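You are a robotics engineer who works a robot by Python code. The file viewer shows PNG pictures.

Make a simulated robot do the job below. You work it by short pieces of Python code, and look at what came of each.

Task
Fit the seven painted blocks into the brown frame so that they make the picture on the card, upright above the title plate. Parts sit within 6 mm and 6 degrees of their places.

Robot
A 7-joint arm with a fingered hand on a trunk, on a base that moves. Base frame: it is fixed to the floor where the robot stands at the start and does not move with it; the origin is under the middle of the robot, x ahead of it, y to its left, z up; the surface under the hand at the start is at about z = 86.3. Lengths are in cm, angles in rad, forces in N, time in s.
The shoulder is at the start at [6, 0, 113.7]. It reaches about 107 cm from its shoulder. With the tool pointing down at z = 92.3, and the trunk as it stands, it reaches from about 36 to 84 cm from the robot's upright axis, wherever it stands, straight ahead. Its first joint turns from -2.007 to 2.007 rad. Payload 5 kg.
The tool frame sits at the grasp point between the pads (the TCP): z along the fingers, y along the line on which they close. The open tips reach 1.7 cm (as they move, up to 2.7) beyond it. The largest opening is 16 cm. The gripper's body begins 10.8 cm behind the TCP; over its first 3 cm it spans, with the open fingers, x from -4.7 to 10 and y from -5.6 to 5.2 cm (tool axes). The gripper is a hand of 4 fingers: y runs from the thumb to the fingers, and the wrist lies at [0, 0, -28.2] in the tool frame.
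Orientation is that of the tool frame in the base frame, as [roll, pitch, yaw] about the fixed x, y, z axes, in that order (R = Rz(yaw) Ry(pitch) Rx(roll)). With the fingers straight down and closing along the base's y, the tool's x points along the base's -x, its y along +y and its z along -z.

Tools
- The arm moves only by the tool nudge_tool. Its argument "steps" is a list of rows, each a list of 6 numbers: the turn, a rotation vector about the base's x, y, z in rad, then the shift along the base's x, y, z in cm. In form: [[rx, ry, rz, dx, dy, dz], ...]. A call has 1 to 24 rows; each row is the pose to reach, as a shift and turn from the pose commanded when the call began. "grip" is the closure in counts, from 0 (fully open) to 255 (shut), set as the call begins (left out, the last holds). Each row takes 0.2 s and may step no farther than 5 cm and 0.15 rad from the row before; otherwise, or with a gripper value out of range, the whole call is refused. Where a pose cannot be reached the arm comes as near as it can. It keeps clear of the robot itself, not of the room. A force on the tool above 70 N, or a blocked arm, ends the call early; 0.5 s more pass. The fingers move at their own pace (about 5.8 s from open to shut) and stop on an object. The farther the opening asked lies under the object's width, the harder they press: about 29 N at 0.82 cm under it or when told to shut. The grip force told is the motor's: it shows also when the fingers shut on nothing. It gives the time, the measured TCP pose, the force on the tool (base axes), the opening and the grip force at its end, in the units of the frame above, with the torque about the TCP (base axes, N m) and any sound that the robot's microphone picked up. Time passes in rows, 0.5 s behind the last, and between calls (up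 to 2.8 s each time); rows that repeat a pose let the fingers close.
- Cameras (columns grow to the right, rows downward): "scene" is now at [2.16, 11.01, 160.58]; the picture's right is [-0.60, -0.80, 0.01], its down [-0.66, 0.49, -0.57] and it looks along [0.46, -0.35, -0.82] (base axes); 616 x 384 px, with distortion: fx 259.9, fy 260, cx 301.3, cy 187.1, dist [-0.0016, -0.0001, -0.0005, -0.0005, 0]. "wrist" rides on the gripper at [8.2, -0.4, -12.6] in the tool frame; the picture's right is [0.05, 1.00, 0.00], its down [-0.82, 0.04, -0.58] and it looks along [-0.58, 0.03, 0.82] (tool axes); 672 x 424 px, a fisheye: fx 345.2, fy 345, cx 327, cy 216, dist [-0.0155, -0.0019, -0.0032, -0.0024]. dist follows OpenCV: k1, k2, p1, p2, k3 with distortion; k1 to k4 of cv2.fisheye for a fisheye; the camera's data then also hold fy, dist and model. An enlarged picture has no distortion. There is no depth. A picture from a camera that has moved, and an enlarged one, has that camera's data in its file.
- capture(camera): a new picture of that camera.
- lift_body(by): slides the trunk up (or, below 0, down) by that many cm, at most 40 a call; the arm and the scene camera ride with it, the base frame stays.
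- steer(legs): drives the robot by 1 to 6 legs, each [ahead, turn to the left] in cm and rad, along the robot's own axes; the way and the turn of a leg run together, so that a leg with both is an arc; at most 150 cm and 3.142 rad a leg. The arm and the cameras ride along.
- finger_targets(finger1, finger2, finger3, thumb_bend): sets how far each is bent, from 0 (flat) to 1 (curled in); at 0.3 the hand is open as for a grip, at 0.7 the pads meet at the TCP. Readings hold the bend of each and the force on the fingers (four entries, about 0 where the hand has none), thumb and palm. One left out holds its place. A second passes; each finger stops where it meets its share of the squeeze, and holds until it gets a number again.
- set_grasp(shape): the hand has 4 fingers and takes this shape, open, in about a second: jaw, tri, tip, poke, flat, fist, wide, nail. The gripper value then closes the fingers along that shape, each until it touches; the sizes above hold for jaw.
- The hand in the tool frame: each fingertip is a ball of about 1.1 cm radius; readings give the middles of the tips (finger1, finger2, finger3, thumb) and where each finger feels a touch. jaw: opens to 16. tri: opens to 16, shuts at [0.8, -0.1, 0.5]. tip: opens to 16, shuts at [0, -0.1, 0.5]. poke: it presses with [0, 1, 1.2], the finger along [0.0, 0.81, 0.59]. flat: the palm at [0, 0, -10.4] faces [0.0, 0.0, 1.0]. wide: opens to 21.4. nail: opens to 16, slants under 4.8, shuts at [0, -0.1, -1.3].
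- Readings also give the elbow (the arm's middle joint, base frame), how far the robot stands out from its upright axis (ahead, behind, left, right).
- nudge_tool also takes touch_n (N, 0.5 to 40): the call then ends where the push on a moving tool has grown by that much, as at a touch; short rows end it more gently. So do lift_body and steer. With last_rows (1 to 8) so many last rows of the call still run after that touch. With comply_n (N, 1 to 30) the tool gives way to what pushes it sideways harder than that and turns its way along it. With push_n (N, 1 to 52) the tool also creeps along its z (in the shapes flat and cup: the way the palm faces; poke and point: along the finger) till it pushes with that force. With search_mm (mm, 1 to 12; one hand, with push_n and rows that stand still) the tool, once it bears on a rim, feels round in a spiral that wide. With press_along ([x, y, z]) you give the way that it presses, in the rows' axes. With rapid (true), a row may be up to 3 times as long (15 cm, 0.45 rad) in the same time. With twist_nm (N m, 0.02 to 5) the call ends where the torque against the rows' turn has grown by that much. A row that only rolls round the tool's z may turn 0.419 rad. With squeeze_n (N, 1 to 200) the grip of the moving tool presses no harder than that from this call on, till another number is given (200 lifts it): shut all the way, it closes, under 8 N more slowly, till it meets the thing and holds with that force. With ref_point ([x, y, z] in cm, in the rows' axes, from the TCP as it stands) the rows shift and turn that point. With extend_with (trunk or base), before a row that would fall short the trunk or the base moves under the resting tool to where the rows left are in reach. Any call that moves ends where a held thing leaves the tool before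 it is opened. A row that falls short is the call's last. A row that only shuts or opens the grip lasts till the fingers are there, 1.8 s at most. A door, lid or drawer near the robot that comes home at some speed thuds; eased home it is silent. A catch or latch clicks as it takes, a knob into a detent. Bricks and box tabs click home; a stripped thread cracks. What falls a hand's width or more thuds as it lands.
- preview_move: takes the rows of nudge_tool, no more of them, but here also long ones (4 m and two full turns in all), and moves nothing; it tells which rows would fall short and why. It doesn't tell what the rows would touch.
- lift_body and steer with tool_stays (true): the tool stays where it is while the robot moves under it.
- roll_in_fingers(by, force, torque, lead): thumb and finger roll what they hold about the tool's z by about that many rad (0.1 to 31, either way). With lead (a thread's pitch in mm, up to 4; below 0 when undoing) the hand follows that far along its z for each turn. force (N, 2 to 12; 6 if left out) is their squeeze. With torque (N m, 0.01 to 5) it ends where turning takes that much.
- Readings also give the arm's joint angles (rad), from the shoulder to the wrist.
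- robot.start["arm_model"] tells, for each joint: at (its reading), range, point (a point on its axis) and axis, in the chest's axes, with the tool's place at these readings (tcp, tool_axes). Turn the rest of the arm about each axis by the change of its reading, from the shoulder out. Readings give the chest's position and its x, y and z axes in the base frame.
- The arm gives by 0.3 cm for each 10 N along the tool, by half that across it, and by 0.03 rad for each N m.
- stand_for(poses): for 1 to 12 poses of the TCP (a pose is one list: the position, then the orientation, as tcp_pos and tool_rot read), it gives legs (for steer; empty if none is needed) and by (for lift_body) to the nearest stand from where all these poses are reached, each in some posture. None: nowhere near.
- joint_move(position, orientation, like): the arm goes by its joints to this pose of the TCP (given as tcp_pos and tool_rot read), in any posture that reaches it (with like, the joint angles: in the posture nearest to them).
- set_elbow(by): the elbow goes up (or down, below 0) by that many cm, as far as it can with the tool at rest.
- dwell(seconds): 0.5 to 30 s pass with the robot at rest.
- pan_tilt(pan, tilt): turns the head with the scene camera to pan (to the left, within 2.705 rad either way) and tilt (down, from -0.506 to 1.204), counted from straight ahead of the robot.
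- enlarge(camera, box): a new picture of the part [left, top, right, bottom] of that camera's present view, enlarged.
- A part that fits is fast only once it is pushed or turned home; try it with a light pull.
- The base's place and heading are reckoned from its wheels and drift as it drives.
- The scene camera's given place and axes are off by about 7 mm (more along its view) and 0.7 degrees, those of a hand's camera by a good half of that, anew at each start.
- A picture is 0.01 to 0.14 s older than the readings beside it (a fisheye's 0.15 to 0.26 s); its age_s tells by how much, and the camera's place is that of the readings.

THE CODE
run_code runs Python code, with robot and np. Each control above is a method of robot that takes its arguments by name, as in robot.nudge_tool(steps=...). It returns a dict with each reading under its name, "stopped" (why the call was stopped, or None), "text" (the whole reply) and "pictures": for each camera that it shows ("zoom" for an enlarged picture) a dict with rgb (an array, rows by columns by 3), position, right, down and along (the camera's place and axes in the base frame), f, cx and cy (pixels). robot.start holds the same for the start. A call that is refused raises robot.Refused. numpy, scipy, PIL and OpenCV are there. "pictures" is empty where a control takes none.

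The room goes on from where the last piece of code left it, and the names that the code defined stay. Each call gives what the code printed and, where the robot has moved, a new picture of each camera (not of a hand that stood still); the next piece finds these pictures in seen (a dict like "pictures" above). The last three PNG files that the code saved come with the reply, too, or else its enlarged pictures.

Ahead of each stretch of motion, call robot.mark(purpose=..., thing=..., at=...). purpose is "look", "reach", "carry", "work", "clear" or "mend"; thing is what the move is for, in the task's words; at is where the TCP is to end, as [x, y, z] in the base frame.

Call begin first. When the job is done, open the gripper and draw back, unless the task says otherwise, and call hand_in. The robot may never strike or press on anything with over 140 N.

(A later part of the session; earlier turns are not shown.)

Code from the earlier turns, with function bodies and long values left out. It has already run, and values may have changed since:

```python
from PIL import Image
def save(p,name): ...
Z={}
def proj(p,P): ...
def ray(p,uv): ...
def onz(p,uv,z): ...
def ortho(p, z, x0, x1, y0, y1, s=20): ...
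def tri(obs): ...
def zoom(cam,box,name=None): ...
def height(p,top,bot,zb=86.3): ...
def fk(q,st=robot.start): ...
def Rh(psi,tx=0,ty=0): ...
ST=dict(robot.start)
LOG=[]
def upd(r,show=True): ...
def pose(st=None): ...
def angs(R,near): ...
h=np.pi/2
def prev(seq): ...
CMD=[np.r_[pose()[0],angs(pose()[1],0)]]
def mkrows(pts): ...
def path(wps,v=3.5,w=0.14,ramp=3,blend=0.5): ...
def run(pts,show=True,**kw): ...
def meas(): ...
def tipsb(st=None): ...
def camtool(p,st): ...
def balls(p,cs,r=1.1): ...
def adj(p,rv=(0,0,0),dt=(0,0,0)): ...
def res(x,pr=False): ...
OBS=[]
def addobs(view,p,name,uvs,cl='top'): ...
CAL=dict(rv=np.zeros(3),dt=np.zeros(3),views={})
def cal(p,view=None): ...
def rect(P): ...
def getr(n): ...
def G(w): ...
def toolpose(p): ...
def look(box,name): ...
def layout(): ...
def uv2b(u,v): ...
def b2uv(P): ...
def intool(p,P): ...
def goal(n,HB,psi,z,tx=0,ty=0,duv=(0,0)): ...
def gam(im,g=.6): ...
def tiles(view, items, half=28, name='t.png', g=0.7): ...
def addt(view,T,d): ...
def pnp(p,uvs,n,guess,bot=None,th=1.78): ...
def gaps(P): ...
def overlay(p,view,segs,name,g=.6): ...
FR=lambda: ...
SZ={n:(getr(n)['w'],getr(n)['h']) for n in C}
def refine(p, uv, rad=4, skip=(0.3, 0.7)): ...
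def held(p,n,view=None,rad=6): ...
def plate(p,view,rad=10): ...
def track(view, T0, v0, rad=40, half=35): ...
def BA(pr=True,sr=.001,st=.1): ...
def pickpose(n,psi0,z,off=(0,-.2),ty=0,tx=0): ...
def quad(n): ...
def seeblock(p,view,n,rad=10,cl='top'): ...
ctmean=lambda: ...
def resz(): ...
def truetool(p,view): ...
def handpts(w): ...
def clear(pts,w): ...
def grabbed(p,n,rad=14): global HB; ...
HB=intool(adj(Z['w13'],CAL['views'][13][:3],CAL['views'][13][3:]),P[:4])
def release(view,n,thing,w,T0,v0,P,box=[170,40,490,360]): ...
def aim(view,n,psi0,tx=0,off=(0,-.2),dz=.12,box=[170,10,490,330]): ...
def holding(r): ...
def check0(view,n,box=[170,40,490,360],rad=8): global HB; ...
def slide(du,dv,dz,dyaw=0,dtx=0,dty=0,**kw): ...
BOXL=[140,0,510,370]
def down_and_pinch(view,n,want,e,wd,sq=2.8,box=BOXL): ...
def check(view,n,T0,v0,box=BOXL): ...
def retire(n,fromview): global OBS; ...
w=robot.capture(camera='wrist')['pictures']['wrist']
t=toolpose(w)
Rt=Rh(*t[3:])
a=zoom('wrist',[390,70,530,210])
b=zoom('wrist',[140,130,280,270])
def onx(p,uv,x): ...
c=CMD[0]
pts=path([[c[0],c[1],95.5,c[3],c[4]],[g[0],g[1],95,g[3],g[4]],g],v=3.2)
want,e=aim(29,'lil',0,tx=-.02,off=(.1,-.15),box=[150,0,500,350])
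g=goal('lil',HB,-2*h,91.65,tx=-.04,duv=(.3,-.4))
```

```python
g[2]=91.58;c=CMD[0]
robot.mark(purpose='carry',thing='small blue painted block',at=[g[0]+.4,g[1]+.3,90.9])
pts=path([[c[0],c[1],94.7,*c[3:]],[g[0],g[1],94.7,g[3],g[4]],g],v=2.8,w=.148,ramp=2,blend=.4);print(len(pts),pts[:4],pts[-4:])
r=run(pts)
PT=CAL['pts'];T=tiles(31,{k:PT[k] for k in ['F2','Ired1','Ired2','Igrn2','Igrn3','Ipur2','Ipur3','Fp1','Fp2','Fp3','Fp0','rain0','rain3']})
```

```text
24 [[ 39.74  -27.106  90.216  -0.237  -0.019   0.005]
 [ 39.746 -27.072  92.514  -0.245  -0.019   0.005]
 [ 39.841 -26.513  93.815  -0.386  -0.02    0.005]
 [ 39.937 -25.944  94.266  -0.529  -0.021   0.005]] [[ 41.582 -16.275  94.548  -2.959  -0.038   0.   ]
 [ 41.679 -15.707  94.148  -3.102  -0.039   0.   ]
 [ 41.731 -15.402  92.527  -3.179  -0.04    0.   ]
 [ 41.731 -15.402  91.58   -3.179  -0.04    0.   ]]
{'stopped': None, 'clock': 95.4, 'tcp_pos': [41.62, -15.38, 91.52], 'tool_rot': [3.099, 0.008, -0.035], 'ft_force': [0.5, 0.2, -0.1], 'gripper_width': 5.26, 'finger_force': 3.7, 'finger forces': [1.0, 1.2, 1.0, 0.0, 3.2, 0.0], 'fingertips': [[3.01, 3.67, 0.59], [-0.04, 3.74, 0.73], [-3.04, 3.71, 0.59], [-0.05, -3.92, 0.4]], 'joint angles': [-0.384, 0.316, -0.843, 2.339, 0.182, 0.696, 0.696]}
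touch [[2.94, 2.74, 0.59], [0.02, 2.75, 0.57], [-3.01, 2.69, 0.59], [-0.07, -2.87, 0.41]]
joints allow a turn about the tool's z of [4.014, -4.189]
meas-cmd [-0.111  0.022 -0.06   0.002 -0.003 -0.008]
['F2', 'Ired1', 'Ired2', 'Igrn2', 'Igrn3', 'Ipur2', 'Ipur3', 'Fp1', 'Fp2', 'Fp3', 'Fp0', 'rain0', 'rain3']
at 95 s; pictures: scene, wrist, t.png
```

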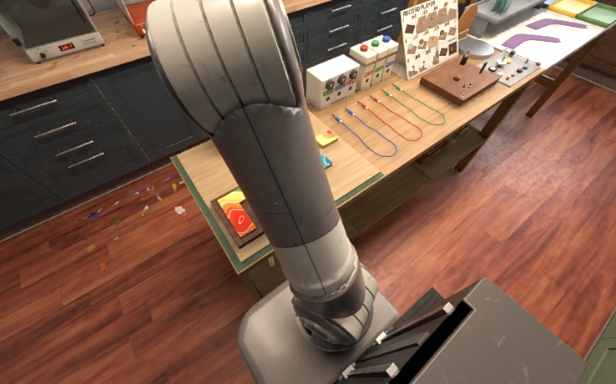

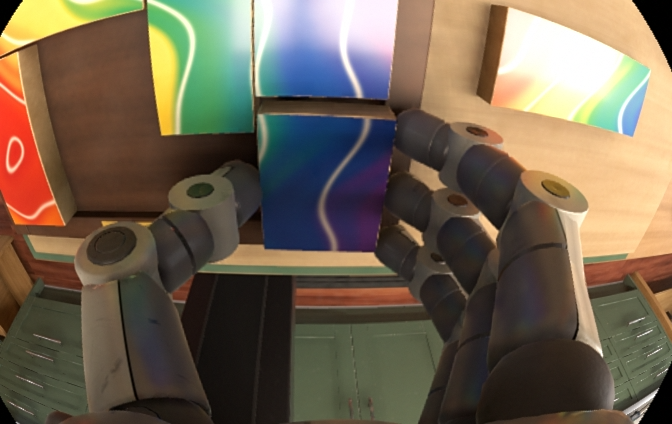

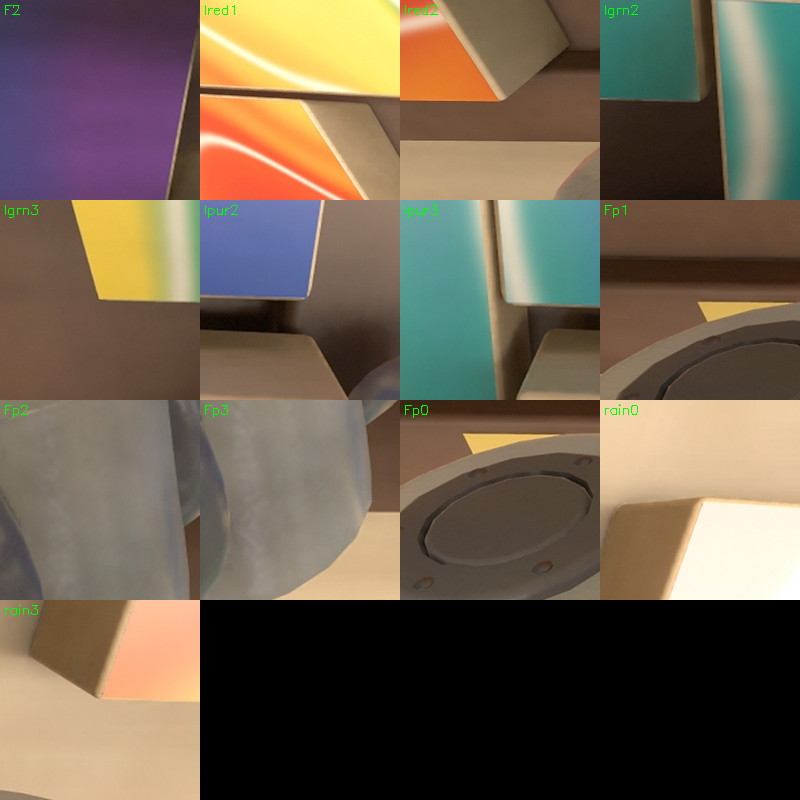

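```python
addt(31,T,{'Igrn2':(701,101),'Igrn3':(99,299),'Ipur2':(310,299),'Ipur3':(503,304),'Ired1':(302,100),'Ired2':(502,101),'Fp1':(697,302),'rain0':(701,498),'rain3':(100,698)});T31=T
BOXS=[200,40,460,300]
P=check0(31,'lil',BOXS,7)
for n in ('pur','grn'): print(n);gaps(quad('I'+n))
```

```text
tool by camera [ 41.748 -15.443  91.44   -3.178  -0.039  -0.007] -cmd [ 0.017 -0.041 -0.14   0.001  0.001 -0.007]
rv [-3.5    8.002 -4.079] dt [0.026 0.217 0.102] z [89.113 89.298 90.316] rms 0.98 [(9, 'Ired_old242_0', 3.1), (31, 'Ipur2', 3.5)] last view [ 0.     0.     0.001 -0.017 -0.002  0.038]
corners [[164.7, 229.1], [489.6, 244.1], [435.0, 545.5], [185.7, 538.9]] moved [[1.2, -0.9], [0.6, -0.5], [-0.3, -1.0], [-2.3, -0.1]]
pnp [ 41.926 -15.413  91.419  -0.021  -0.004  -0.032] res 0.8956945294304717
L 18.41 R 5.25 B 6.61 T 9.51  z-rim 0.30
L 23.85 R -0.19 B 6.58 T 9.54  z-rim 0.41
L 23.81 R -0.15 B -0.26 T 16.38  z-rim 0.39
L 18.37 R 5.28 B -0.23 T 16.35  z-rim 0.27
true tool [ 41.73  -15.433  91.405  -3.178  -0.04   -0.007] tip bottoms over rim [0.543 0.426 0.584 0.253]
pur
L 18.15 R 5.51 B 15.93 T 0.20  z-rim 1.02
L 23.59 R 0.07 B 15.92 T 0.20  z-rim 1.02
L 23.60 R 0.05 B 7.06 T 9.07  z-rim 1.02
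L 18.18 R 5.48 B 7.03 T 9.09  z-rim 1.02
grn
L 13.77 R 9.89 B 16.04 T 0.08  z-rim 1.02
L 18.07 R 5.59 B 16.04 T 0.09  z-rim 1.02
L 18.08 R 5.57 B 5.41 T 10.71  z-rim 1.02
L 13.77 R 9.89 B 5.40 T 10.72  z-rim 1.02
at 95 s; pictures: w31.png
```

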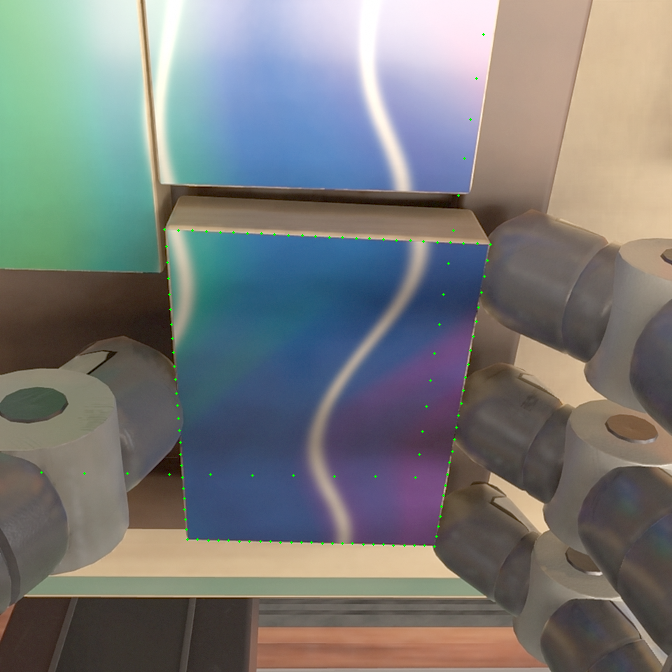

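```python
r=slide(-.28,.43,-.08,.005,dtx=.008)
P=check(32,'lil',T31,31,BOXS)
```

```text
{'stopped': None, 'clock': 96.5, 'tcp_pos': [42.03, -15.2, 91.51], 'tool_rot': [3.11, 0.003, -0.034], 'ft_force': [0.7, -0.7, -0.8], 'gripper_width': 5.26, 'finger_force': 4.0, 'finger forces': [1.0, 1.2, 1.0, 0.1, 3.2, 0.0], 'fingertips': [[3.01, 3.67, 0.59], [-0.04, 3.74, 0.73], [-3.04, 3.71, 0.59], [-0.05, -3.92, 0.4]], 'joint angles': [-0.372, 0.323, -0.829, 2.33, 0.197, 0.7, 0.684]}
touch [[3.04, 2.69, 0.62], [-0.1, 2.67, 0.61], [-2.98, 2.84, 0.6], [-0.04, -2.85, 0.4]]
joints allow a turn about the tool's z of [4.014, -4.712]
meas-cmd [-0.138 -0.066  0.01  -0.002  0.    -0.003]
Igrn2 [-32   5] 0.91; Igrn3 [-6  4] 1.0; Ipur2 [-31 -40] 0.72; Ipur3 [ -3 -12] 0.79; Ired1 [-6 -2] 0.99; Ired2 [-5  6] 1.0; Fp1 [-40  -2] 0.75; rain0 [15 -3] 1.0; rain3 [14  2] 0.99; 
tool by camera [ 42.223 -15.228  91.476  -3.176  -0.031  -0.004] -cmd [ 0.055 -0.094 -0.024 -0.002  0.001 -0.004]
rv [-3.584  8.042 -4.271] dt [0.024 0.222 0.101] z [89.124 89.313 90.336] rms 1.98 [(31, 'Ipur2', 3.6), (32, 'Igrn2', 28.1)] last view [-0.    -0.001 -0.001  0.006 -0.082  0.163]
corners [[164.7, 229.1], [489.7, 244.2], [434.3, 548.9], [186.4, 545.6]] moved [[0.0, 0.5], [-0.3, 0.5], [0.1, 3.5], [-0.3, 6.7]]
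pnp [ 42.375 -15.203  91.378   0.005   0.017  -0.032] res 0.8051733397807368
L 18.13 R 5.52 B 7.01 T 9.11  z-rim 0.24
L 23.57 R 0.08 B 6.98 T 9.14  z-rim 0.21
L 23.53 R 0.12 B 0.14 T 15.98  z-rim 0.33
L 18.09 R 5.56 B 0.17 T 15.94  z-rim 0.36
true tool [ 42.194 -15.219  91.296  -3.176  -0.029  -0.004] tip bottoms over rim [0.39  0.264 0.414 0.168]
at 97 s; pictures: scene, wrist, w32.png
```

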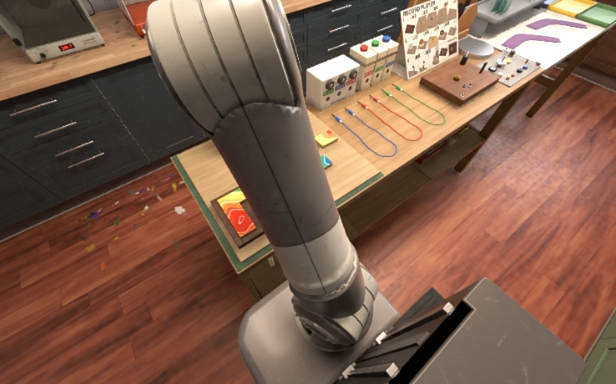

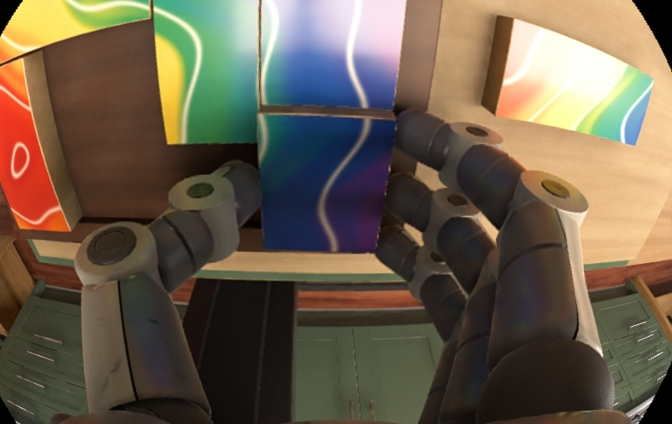

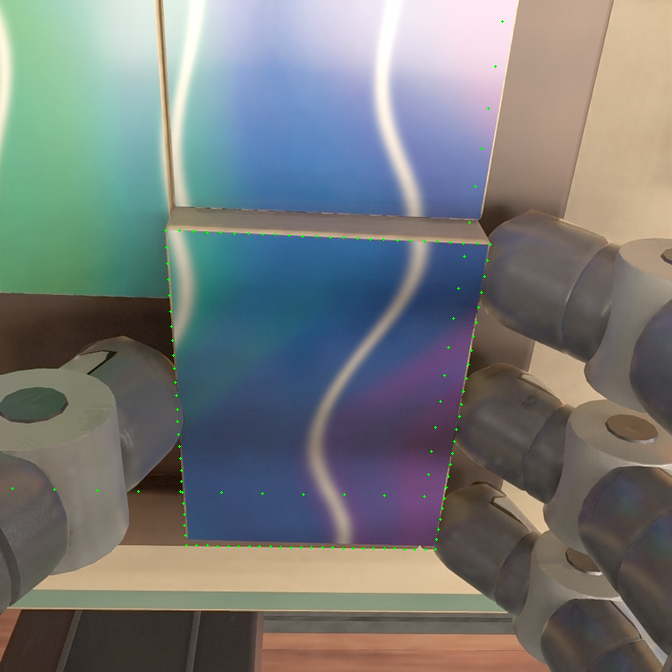

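```python
OBS[:]=[o for o in OBS if not(o[0]==32 and o[3]=='Igrn2')];BA()
LILUV=[[164.7,229.1],[489.6,244.1],[435.0,545.5],[187,538.9]]
P=pnp(cal(Z['w32'],32),LILUV,'lil',[42,-15,91,0,0,0]);gaps(P[4:])
def tipz(p,view):
    t=truetool(p,view);tb=np.array(ST['fingertips'])@Rh(*t[3:]).T+t[:3];print('true tool',t,'tip bottoms over rim',tb[:,2]-[1.1,1.1,1.1,1.3]-CAL['z']['rim'])
tipz(Z['w32'],32)
T31b={k:v for k,v in T31.items() if k in('Igrn3','Ired1','Ired2','rain0','rain3')}
```

```text
rv [-3.549  8.149 -4.238] dt [0.021 0.22  0.101] z [89.123 89.31  90.329] rms 0.98 [(9, 'Ired_old242_0', 3.1), (31, 'Ipur2', 3.5)] last view [ 0.    -0.    -0.    -0.033 -0.072  0.154]
pnp [ 42.379 -15.177  91.312  -0.016  -0.006  -0.028] res 0.3384009256474201
L 18.13 R 5.52 B 7.04 T 9.08  z-rim 0.20
L 23.57 R 0.08 B 7.04 T 9.08  z-rim 0.29
L 23.56 R 0.09 B 0.20 T 15.92  z-rim 0.24
L 18.12 R 5.53 B 0.21 T 15.91  z-rim 0.16
true tool [ 42.192 -15.195  91.307  -3.176  -0.031  -0.004] tip bottoms over rim [0.409 0.282 0.432 0.178]
at 97 s; pictures: none, as the robot has not moved
```

```python
r=slide(-.02,-.04,-.42,touch_n=3)
p=look(BOXS,'w33');track(33,T31b,31);BA()
uv=refine(p,LILUV,2);print(uv)
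P=pnp(cal(p,33),uv,'lil',[42,-15,91,0,0,0]);gaps(P[4:]);tipz(p,33);overlay(p,33,[FR(),P[:4]],'w33.png')
```

```text
{'stopped': None, 'clock': 97.5, 'tcp_pos': [42.14, -15.18, 91.01], 'tool_rot': [3.11, 0.003, -0.034], 'ft_force': [-0.2, -0.1, -0.2], 'gripper_width': 5.26, 'finger_force': 4.4, 'finger forces': [1.1, 1.2, 0.9, 0.1, 3.2, 0.1], 'fingertips': [[3.01, 3.67, 0.59], [-0.04, 3.74, 0.73], [-3.04, 3.71, 0.59], [-0.05, -3.92, 0.4]], 'joint angles': [-0.363, 0.332, -0.819, 2.332, 0.213, 0.689, 0.677]}
touch [[3.0, 2.74, 0.57], [0.04, 2.66, 0.67], [-2.99, 2.81, 0.56], [-0.01, -2.82, 0.35]]
joints allow a turn about the tool's z of [4.014, -4.712]
meas-cmd [ 0.011 -0.067 -0.07  -0.002  0.    -0.003]
tool by camera [ 42.138 -15.108  90.996  -3.176  -0.031  -0.002] -cmd [ 0.009  0.005 -0.084 -0.002  0.001 -0.002]
Igrn3 [-21   4] 1.0; Ired1 [-2  2] 0.99; Ired2 [-5  3] 1.0; rain0 [-9  6] 1.0; rain3 [-9  4] 0.99; 
rv [-3.572  7.987 -4.018] dt [0.028 0.215 0.102] z [89.119 89.307 90.328] rms 1.04 [(9, 'Ired_old242_0', 3.1), (31, 'Ipur2', 3.4), (33, 'Igrn3', 4.9)] last view [ 0.    -0.001 -0.001  0.126 -0.04  -0.001]
[[165.203 229.123]
 [489.6   244.1  ]
 [435.253 545.506]
 [185.762 539.118]]
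pnp [ 42.364 -15.209  90.983  -0.011  -0.006  -0.03 ] res 1.00329973188326
L 18.17 R 5.49 B 7.04 T 9.08  z-rim -0.11
L 23.61 R 0.05 B 7.02 T 9.10  z-rim -0.05
L 23.58 R 0.07 B 0.18 T 15.94  z-rim -0.09
L 18.14 R 5.51 B 0.20 T 15.92  z-rim -0.15
true tool [ 42.174 -15.223  90.977  -3.176  -0.03   -0.002] tip bottoms over rim [ 0.083 -0.048  0.098 -0.148]
at 98 s; pictures: scene, wrist, w33.png
```

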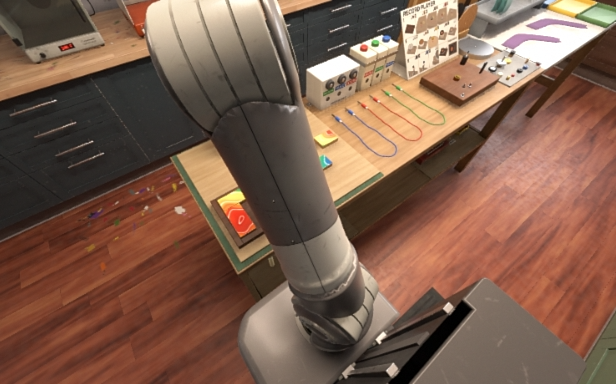

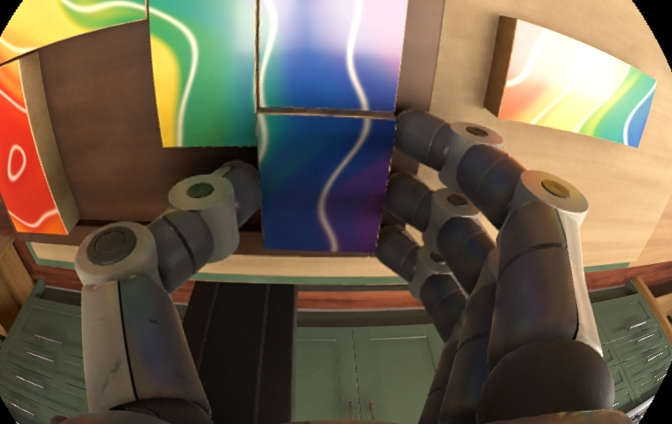

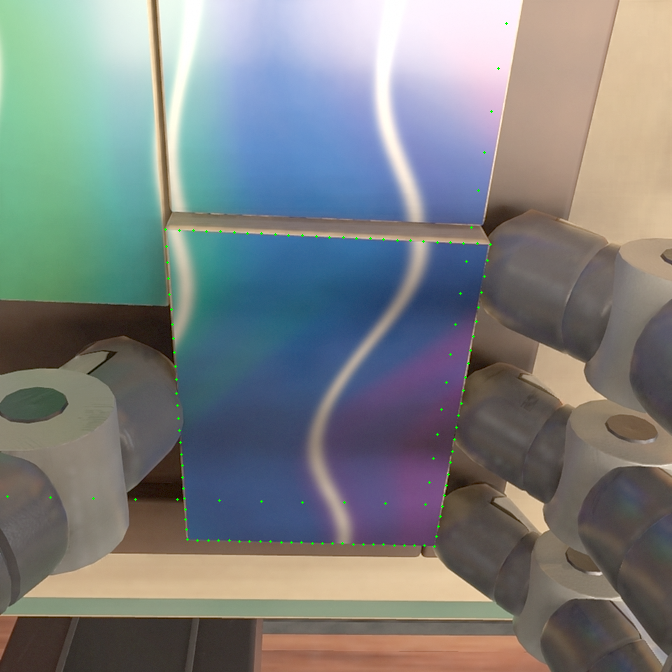

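```python
OBS[:]=[o for o in OBS if not(o[0]>=32 and o[3]=='Igrn3')];T31b.pop('Igrn3')
release(34,'lil','small blue painted block',6.3,T31b,31,P,BOXS)
```

```text
{'stopped': None, 'clock': 98.5, 'tcp_pos': [42.15, -15.19, 91.03], 'tool_rot': [3.11, 0.003, -0.034], 'ft_force': [-1.3, 0.4, 0.1], 'gripper_width': 6.17, 'finger_force': 0.1, 'finger forces': [0.1, 0.0, 0.0, 0.1, 0.1, 0.0], 'fingertips': [[3.01, 4.13, 0.62], [0.07, 4.21, 0.67], [-2.92, 4.23, 0.69], [-0.06, -4.26, 0.37]], 'joint angles': [-0.363, 0.332, -0.819, 2.332, 0.213, 0.689, 0.677]}
mean force [0.1, -0.14, -0.08]
joints allow a turn about the tool's z of [4.014, -4.712]
meas-cmd [ 0.021 -0.077 -0.05  -0.002  0.    -0.003]
tool by camera [ 42.141 -15.113  91.014  -3.176  -0.031  -0.002] -cmd [ 0.013 -0.    -0.066 -0.002  0.001 -0.002]
Ired1 [-2  1] 0.99; Ired2 [-3  2] 1.0; rain0 [-7  4] 1.0; rain3 [-6  3] 0.99; 
pnp [ 42.443 -15.149  90.421   0.002   0.025  -0.03 ] res 0.6913576051783537
L 18.09 R 5.57 B 7.11 T 9.02  z-rim 1.04
L 23.53 R 0.13 B 7.09 T 9.03  z-rim 1.03
L 23.51 R 0.15 B 0.25 T 15.87  z-rim 1.20
L 18.07 R 5.59 B 0.27 T 15.85  z-rim 1.21
rv [-3.458  7.945 -3.791] dt [0.03  0.212 0.102] z [89.113 89.3   90.318] rms 0.96 [(9, 'Ired_old242_0', 3.1), (31, 'Ipur2', 3.6)] last view [ 0.     0.     0.     0.056 -0.013 -0.022]
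at 99 s; pictures: scene, wrist, w34.png
```

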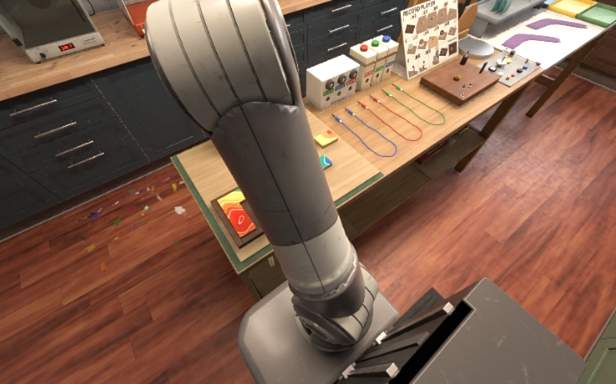

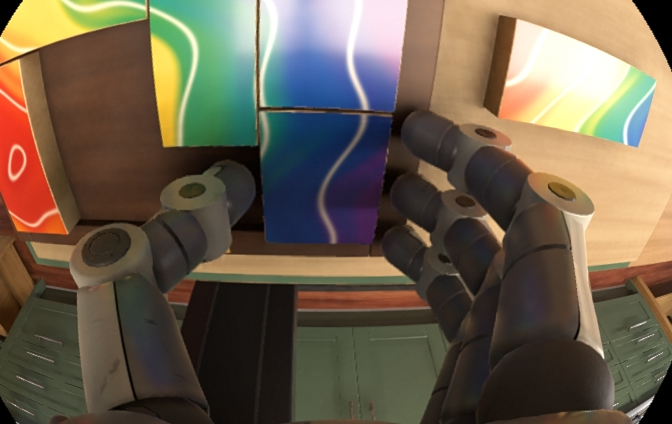

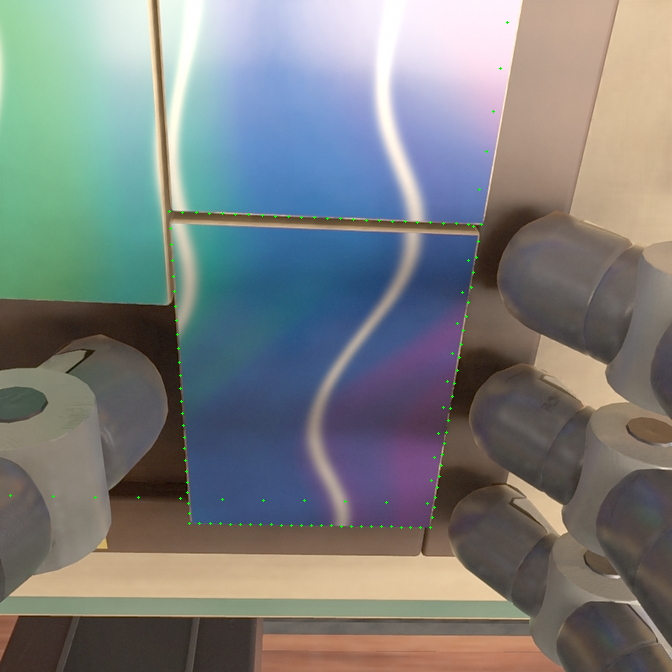

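```python
OBS[:]=[o for o in OBS if o[3][:-1]!='Ilil']
uv=[(171,220),(480,231),(431,527.5),(190,523)];gaps(pnp(cal(Z['w34'],34),uv,'lil',[42,-15,90,0,0,0])[:4]);addobs(34,Z['w34'],'Ilil',uv,'in');BA();gaps(quad('Ilil'))
g=pickpose('rain',-3*h,91.8,off=(0,-.15),tx=-.02);c=CMD[0]
robot.mark(purpose='reach',thing='rainbow painted block',at=[g[0],g[1],89.25])
pts=path([[c[0],c[1],95,c[3],c[4]],[g[0],g[1],94.5,g[3],g[4]],g],v=2.8,ramp=2);print(len(pts),clear(pts,6.6).min())
r=run(pts)
want,e=aim(35,'rain',-3*h,tx=-.02,off=(0,-.15),box=[150,0,500,350])
```

```text
pnp [ 42.301 -15.166  90.332   0.001   0.007  -0.027] res 0.9749940498343506
L 18.10 R 5.55 B 6.96 T 9.16  z-rim 1.01
L 23.54 R 0.11 B 6.96 T 9.17  z-rim 1.00
L 23.54 R 0.12 B 0.12 T 16.00  z-rim 1.05
L 18.10 R 5.56 B 0.12 T 16.00  z-rim 1.06
rv [-3.458  7.945 -3.791] dt [0.03  0.212 0.102] z [89.113 89.3   90.318] rms 0.96 [(9, 'Ired_old242_0', 3.1), (31, 'Ipur2', 3.6)] last view [ 0.     0.     0.     0.056 -0.013 -0.022]
L 18.11 R 5.55 B 6.95 T 9.17  z-rim 1.02
L 23.53 R 0.12 B 6.97 T 9.15  z-rim 1.02
L 23.56 R 0.09 B 0.08 T 16.04  z-rim 1.02
L 18.07 R 5.58 B 0.10 T 16.02  z-rim 1.02
15 16.0
{'stopped': None, 'clock': 102.0, 'tcp_pos': [47.84, -29.89, 91.78], 'tool_rot': [3.116, 0.005, -1.598], 'ft_force': [0.7, 0.0, -0.4], 'gripper_width': 6.18, 'finger_force': 0.1, 'finger forces': [0.1, 0.0, 0.0, 0.0, 0.0, 0.0], 'fingertips': [[3.02, 4.21, 0.6], [0.07, 4.21, 0.67], [-2.92, 4.23, 0.69], [-0.06, -4.26, 0.37]], 'joint angles': [-0.194, 0.778, -1.079, 1.92, 0.508, 1.161, 1.574]}
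joints allow a turn about the tool's z of [2.618, -5.76]
meas-cmd [ 0.029 -0.049 -0.02  -0.003 -0.006 -0.005]
tool by camera [ 47.964 -29.839  91.757  -4.74   -0.025  -0.004] -cmd [ 0.153  0.001 -0.043 -0.004 -0.005 -0.004]
rain [[259.7, 492.1], [243.2, 149.3], [428.9, 160.3], [382.6, 494.3]] moved [[-5.7, 1.1], [-7.5, 5.8], [-9.0, 3.2], [-6.0, 1.4]]
rv [-3.457  8.143 -4.019] dt [0.034 0.204 0.113] z [89.103 89.289 90.307] rms 0.96 [(9, 'Ired_old242_0', 3.2), (31, 'Ipur2', 3.6)] last view [ 0.     0.     0.     0.199 -0.056 -0.065]
{'c': array([ 47.963, -29.83 ,  89.103]), 'yaw': -0.0233, 'w': 12.335, 'h': 5.021} err [-0.047 -0.088 -0.018 -0.004 -0.005 -0.004] reading err [ 0.029 -0.049 -0.02  -0.003 -0.006 -0.005]
in tool [-0.092 -0.264  2.674] want [ 47.823 -29.827  89.223  -4.736  -0.02    0.   ]
at 102 s; pictures: scene, wrist, w35.png
```

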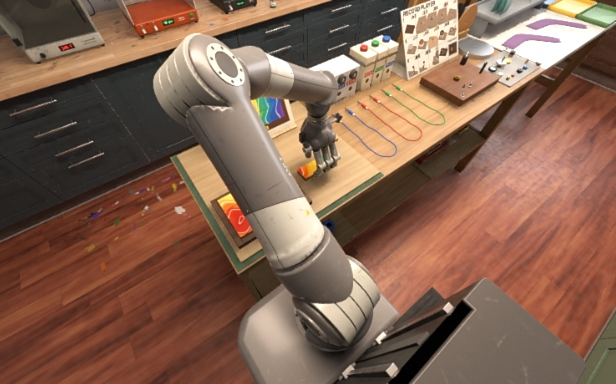

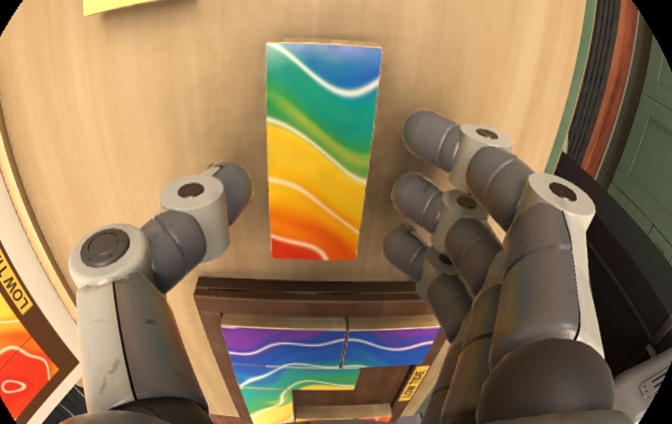

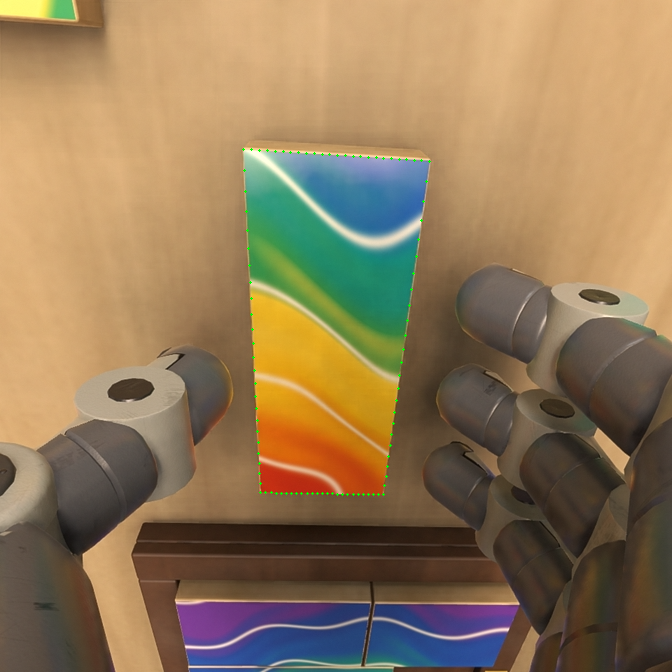

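```python
down_and_pinch(36,'rain',want,e,SZ['rain'][1],sq=4)
if holding(LOG[-1]):
    g=goal('rain',HB,-3*h,92.6,tx=-.03,duv=(0,0));c=CMD[0];print(g)
    robot.mark(purpose='carry',thing='rainbow painted block',at=[g[0],g[1],91.0])
    pts=path([[c[0],c[1],95.3,*c[3:]],[g[0],g[1],95.3,g[3],g[4]],g],v=2.8,blend=.4);print(len(pts),pts[:5,:3])
    r=run(pts)
    PT=CAL['pts'];T=tiles(37,{k:PT[k] for k in ['Ired0','Ired1','Ired2','Ired3','Igrn2','Igrn3','Ipale2','Ipale3','Ipale0','Ilil0','Ilil3','Igrn0']})
```

```text
{'stopped': None, 'clock': 103.5, 'tcp_pos': [47.86, -29.73, 89.1], 'tool_rot': [3.121, -0.002, -1.588], 'ft_force': [-0.3, 0.0, -1.0], 'gripper_width': 6.18, 'finger_force': 0.0, 'finger forces': [0.0, 0.0, 0.0, 0.0, 0.0, 0.0], 'fingertips': [[3.02, 4.21, 0.6], [0.07, 4.21, 0.67], [-2.92, 4.23, 0.69], [-0.06, -4.26, 0.37]], 'joint angles': [-0.173, 0.813, -1.038, 1.936, 0.576, 1.103, 1.553]}
joints allow a turn about the tool's z of [2.618, -5.934]
meas-cmd [ 0.004  0.035 -0.163  0.002 -0.006 -0.002]
{'stopped': None, 'clock': 104.7, 'tcp_pos': [47.84, -29.74, 89.12], 'tool_rot': [3.121, -0.002, -1.588], 'ft_force': [0.0, -0.8, -0.3], 'gripper_width': 4.9, 'finger_force': 4.2, 'finger forces': [0.9, 1.0, 0.9, 0.0, 2.9, 0.0], 'fingertips': [[3.03, 3.48, 0.61], [0.02, 3.36, 0.58], [-3.03, 3.42, 0.61], [0.03, -3.73, 0.34]], 'joint angles': [-0.173, 0.812, -1.038, 1.936, 0.578, 1.101, 1.552]}
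mean force [-0.16, -0.11, -0.18]
touch [[3.05, 2.41, 0.59], [0.0, 2.57, 0.6], [-3.07, 2.51, 0.57], [0.0, -2.62, 0.37]]
joints allow a turn about the tool's z of [2.618, -5.934]
meas-cmd [-0.016  0.025 -0.143  0.002 -0.006 -0.002]
tool by camera [ 47.881 -29.801  89.061  -4.731  -0.019   0.001] -cmd [ 0.025 -0.036 -0.202  0.001 -0.004 -0.003]
pnp [ 47.924 -29.807  89.03    0.001   0.004  -0.024] res 0.4983640842547743
HB [[-6.147 -2.591 -0.018]
 [ 6.187 -2.515  0.003]
 [ 6.156  2.505  0.077]
 [-6.178  2.429  0.056]] [ 0.005 -0.043  0.029]
[41.66  -6.098 92.6   -4.733 -0.03   0.   ]
14 [[ 47.856 -29.765  89.905]
 [ 47.856 -29.765  91.466]
 [ 47.764 -29.415  93.888]
 [ 47.186 -27.204  95.235]
 [ 46.489 -24.543  95.3  ]]
{'stopped': None, 'clock': 108.0, 'tcp_pos': [41.48, -5.87, 92.58], 'tool_rot': [3.113, 0.002, -1.59], 'ft_force': [0.8, 0.0, -0.4], 'gripper_width': 4.86, 'finger_force': 4.5, 'finger forces': [1.0, 1.0, 1.0, 0.0, 2.9, 0.0], 'fingertips': [[3.03, 3.48, 0.61], [0.02, 3.36, 0.58], [-3.03, 3.42, 0.61], [0.03, -3.73, 0.34]], 'joint angles': [-1.051, 0.593, -1.398, 2.388, 0.555, 0.993, 1.958]}
touch [[2.97, 2.46, 0.55], [-0.01, 2.49, 0.61], [-2.95, 2.51, 0.6], [0.01, -2.53, 0.32]]
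joints allow a turn about the tool's z of [2.269, -5.76]
meas-cmd [-0.18   0.228 -0.02   0.001  0.001 -0.002]
['Ired0', 'Ired1', 'Ired2', 'Ired3', 'Igrn2', 'Igrn3', 'Ipale2', 'Ipale3', 'Ipale0', 'Ilil0', 'Ilil3', 'Igrn0']
at 108 s; pictures: scene, wrist, w36.png, t.png
```

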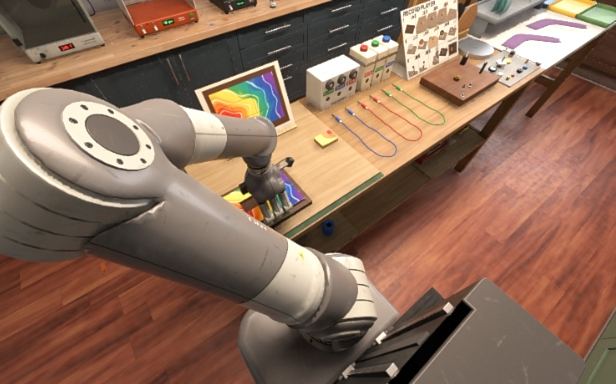

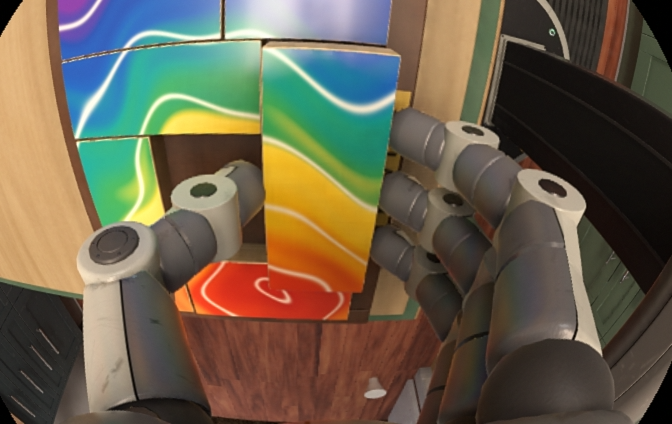

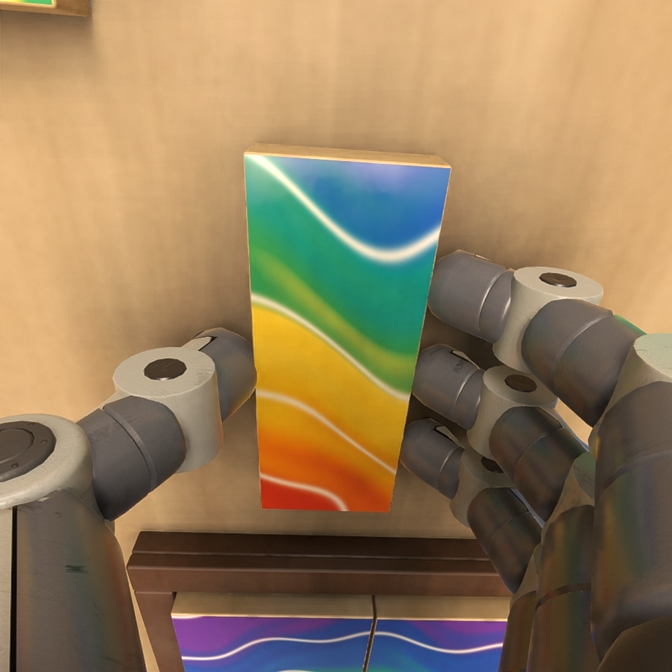

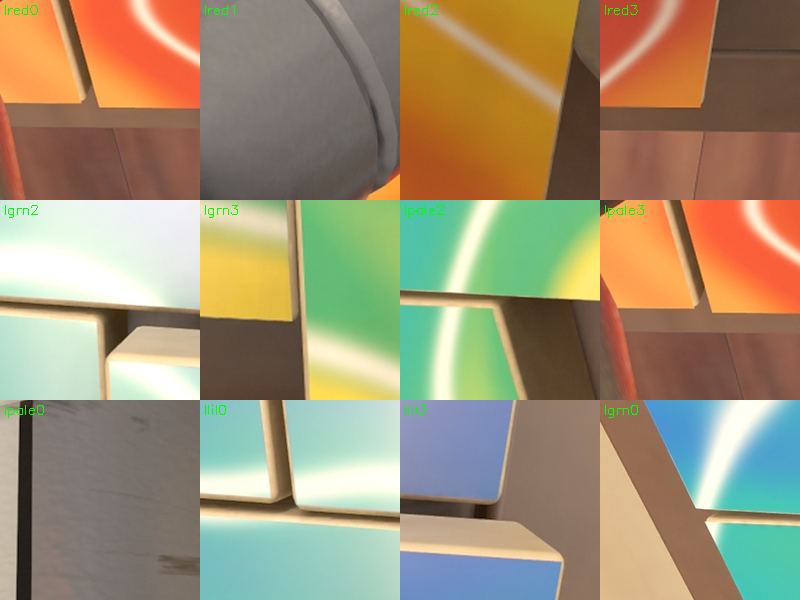

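```python
for i,o in enumerate(OBS):
    if o[3] in('Igrn2','Igrn3'):
        nm='Igrnold'+o[3][-1];CAL['pts'][nm]=CAL['pts'][o[3]];OBS[i]=(o[0],o[1],o[2],nm,o[4])
addt(37,T,{'Ired0':(100,107),'Ired3':(702,107),'Ipale2':(499,304),'Ipale3':(699,309),'Ilil0':(296,510),'Ilil3':(501,502),'Igrn0':(696,508),'Igrn2':(102,316),'Igrn3':(295,321),'Ilil0:Ipur3':(274,501)});T37=T
P=check0(37,'rain',BOXL,4)
for n in ('red','lil','grn','pale'): print(n);gaps(quad('I'+n))
```

```text
tool by camera [41.503 -6.083 92.654 -4.732 -0.03  -0.003] -cmd [-0.157  0.015  0.054  0.001  0.    -0.003]
rv [-3.556  7.958 -3.868] dt [0.04  0.198 0.116] z [89.102 89.289 90.306] rms 1.05 [(9, 'Ired_old242_0', 3.2), (31, 'Ipur2', 3.6), (31, 'Ipur3', 4.1), (37, 'Ipur3', 5.8)] last view [-0.    -0.001  0.002  0.063 -0.096  0.039]
corners [[260.0, 507.7], [243.3, 153.6], [451.1, 168.0], [388.8, 511.3]] moved [[-1.0, -0.5], [-0.8, -0.1], [0.0, -0.2], [0.4, -0.7]]
pnp [41.505 -6.155 92.557 -0.     0.012 -0.028] res 0.7488526668604436
L 5.67 R 17.98 B 4.98 T 11.13  z-rim 1.45
L 18.01 R 5.64 B 4.97 T 11.15  z-rim 1.46
L 18.00 R 5.65 B -0.05 T 16.17  z-rim 1.52
L 5.66 R 17.98 B -0.04 T 16.15  z-rim 1.52
true tool [41.452 -6.138 92.57  -4.734 -0.03  -0.004] tip bottoms over rim [1.665 1.703 1.685 1.529]
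red
L 0.12 R 23.53 B 10.83 T 5.28  z-rim 1.02
L 5.51 R 18.14 B 10.88 T 5.24  z-rim 1.02
L 5.51 R 18.14 B 0.03 T 16.08  z-rim 1.02
L 0.16 R 23.49 B -0.01 T 16.13  z-rim 1.02
lil
L 18.10 R 5.55 B 6.91 T 9.21  z-rim 1.02
L 23.53 R 0.11 B 6.96 T 9.16  z-rim 1.02
L 23.56 R 0.08 B 0.07 T 16.05  z-rim 1.02
L 18.12 R 5.53 B 0.04 T 16.07  z-rim 1.02
grn
L 13.75 R 9.90 B 16.02 T 0.09  z-rim 1.02
L 18.06 R 5.59 B 16.03 T 0.09  z-rim 1.02
L 18.03 R 5.62 B 5.32 T 10.80  z-rim 1.02
L 13.67 R 9.98 B 5.37 T 10.74  z-rim 1.02
pale
L 0.19 R 23.46 B 15.88 T 0.24  z-rim 1.02
L 13.48 R 10.17 B 15.96 T 0.15  z-rim 1.02
L 13.59 R 10.06 B 11.08 T 5.03  z-rim 1.02
L 0.21 R 23.44 B 11.02 T 5.10  z-rim 1.02
at 108 s; pictures: w37.png
```

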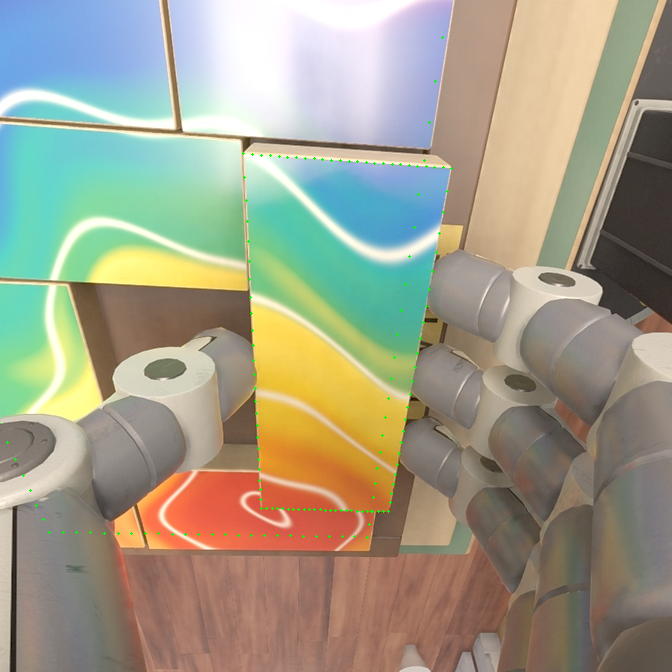

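```python
OBS[:]=[o for o in OBS if not(o[0]==37 and o[3]=='Ipur3')]
T37b={k:v for k,v in T37.items() if k in('Ired0','Ired3','Ipale2','Ipale3','Ilil0','Igrn0')}
r=slide(0,.16,-.85,touch_n=3)
P=check(38,'rain',T37b,37)
```

```text
{'stopped': None, 'clock': 109.2, 'tcp_pos': [41.76, -6.07, 91.59], 'tool_rot': [3.113, 0.004, -1.59], 'ft_force': [-0.4, -0.5, -0.7], 'gripper_width': 4.86, 'finger_force': 4.4, 'finger forces': [1.1, 1.2, 0.9, 0.1, 2.9, 0.1], 'fingertips': [[3.03, 3.48, 0.61], [0.02, 3.36, 0.58], [-3.03, 3.42, 0.61], [0.03, -3.73, 0.34]], 'joint angles': [-1.012, 0.609, -1.354, 2.384, 0.59, 0.977, 1.943]}
touch [[2.94, 2.45, 0.61], [-0.04, 2.49, 0.58], [-2.98, 2.45, 0.59], [-0.05, -2.62, 0.37]]
joints allow a turn about the tool's z of [2.269, -5.76]
meas-cmd [-0.06   0.032 -0.16   0.001  0.001 -0.004]
Ired0 [3 7] 0.99; Ired3 [0 9] 0.95; Ipale2 [ 7 15] 1.0; Ipale3 [3 7] 0.99; Ilil0 [ 5 21] 0.87; Igrn0 [ 7 10] 0.99; 
tool by camera [41.715 -6.044 91.577 -4.733 -0.031 -0.005] -cmd [-0.105  0.058 -0.173 -0.001 -0.001 -0.005]
rv [-3.513  8.115 -3.722] dt [0.033 0.197 0.1  ] z [89.108 89.295 90.313] rms 0.95 [(9, 'Ired_old242_0', 3.2), (31, 'Ipur2', 3.7)] last view [ 0.     0.    -0.    -0.045 -0.111 -0.072]
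corners [[261.0, 508.3], [242.1, 153.5], [451.3, 167.9], [388.7, 511.1]] moved [[0.0, 0.5], [-1.5, -0.4], [0.1, -0.5], [0.6, -0.2]]
pnp [41.821 -6.218 91.612 -0.005  0.008 -0.024] res 0.22184706714710956
L 5.74 R 17.92 B 5.30 T 10.83  z-rim 0.49
L 18.07 R 5.59 B 5.33 T 10.80  z-rim 0.55
L 18.08 R 5.58 B 0.30 T 15.82  z-rim 0.59
L 5.75 R 17.91 B 0.28 T 15.85  z-rim 0.53
true tool [41.763 -6.179 91.566 -4.733 -0.03  -0.005] tip bottoms over rim [0.654 0.694 0.68  0.518]
at 109 s; pictures: scene, wrist, w38.png
```

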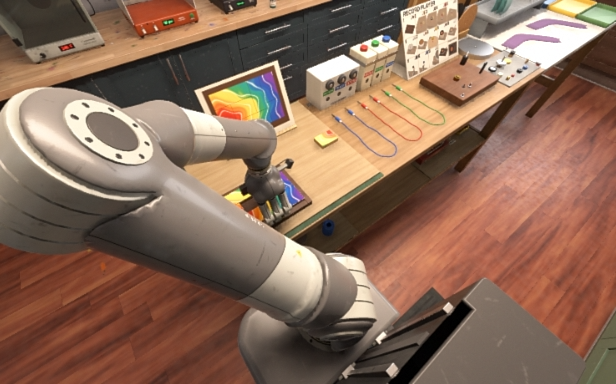

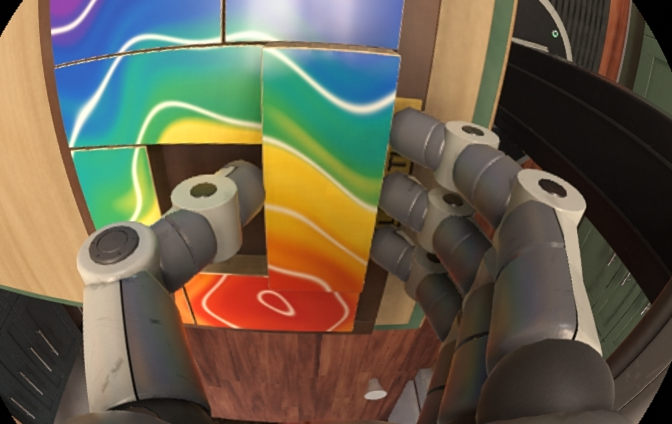

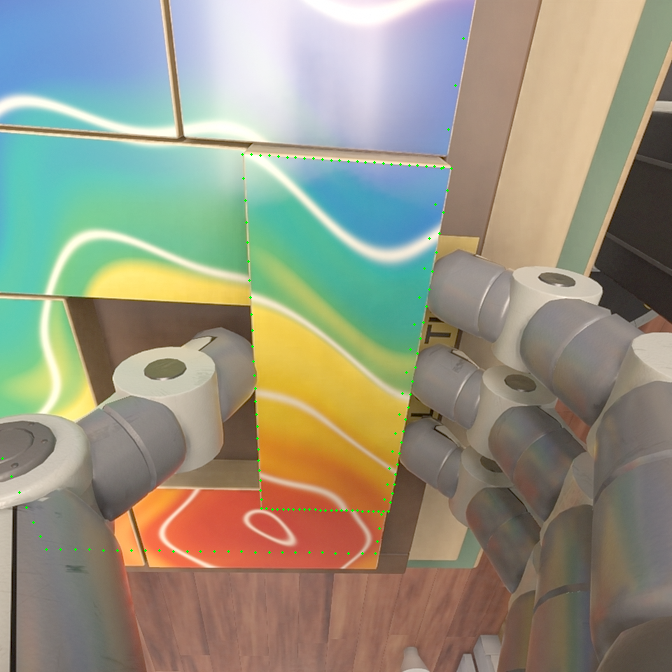

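```python
r=slide(-.06,-.17,-.64,-.001,touch_n=3)
T37b.pop('Ilil0');P=check(39,'rain',T37b,37)
```

```text
{'stopped': None, 'clock': 110.3, 'tcp_pos': [41.58, -6.1, 90.96], 'tool_rot': [3.113, 0.002, -1.59], 'ft_force': [0.3, 0.1, -0.3], 'gripper_width': 4.86, 'finger_force': 4.0, 'finger forces': [0.9, 1.1, 0.9, 0.1, 3.0, 0.0], 'fingertips': [[3.03, 3.48, 0.61], [0.02, 3.36, 0.58], [-3.03, 3.42, 0.61], [0.03, -3.73, 0.34]], 'joint angles': [-0.997, 0.616, -1.333, 2.389, 0.613, 0.963, 1.932]}
touch [[3.05, 2.48, 0.59], [0.01, 2.5, 0.6], [-3.0, 2.47, 0.58], [-0.01, -2.59, 0.39]]
joints allow a turn about the tool's z of [2.269, -5.934]
meas-cmd [-0.072 -0.063 -0.15   0.002  0.001 -0.002]
Ired0 [-1 -3] 0.97; Ired3 [ 4 -2] 0.93; Ipale2 [ -3 -10] 1.0; Ipale3 [-1 -3] 0.98; Igrn0 [-5 -6] 0.99; 
tool by camera [41.617 -6.31  91.116 -4.734 -0.03  -0.004] -cmd [-0.034 -0.273  0.006  0.     0.    -0.004]
rv [-3.519  8.228 -3.9  ] dt [0.03  0.202 0.104] z [89.111 89.298 90.316] rms 0.95 [(9, 'Ired_old242_0', 3.2), (31, 'Ipur2', 3.7)] last view [-0.    -0.     0.    -0.031  0.065  0.108]
corners [[260.5, 507.9], [242.7, 153.7], [451.2, 167.9], [388.7, 511.3]] moved [[-0.5, -0.3], [0.5, 0.3], [-0.3, 0.5], [0.2, 0.3]]
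pnp [41.705 -6.216 91.086 -0.003  0.012 -0.026] res 0.4194944177944535
L 5.73 R 17.93 B 5.19 T 10.94  z-rim -0.04
L 18.06 R 5.59 B 5.19 T 10.93  z-rim -0.01
L 18.07 R 5.59 B 0.17 T 15.95  z-rim 0.05
L 5.73 R 17.92 B 0.17 T 15.96  z-rim 0.02
true tool [41.645 -6.191 91.067 -4.734 -0.03  -0.004] tip bottoms over rim [0.151 0.189 0.172 0.018]
at 110 s; pictures: scene, wrist, w39.png
```

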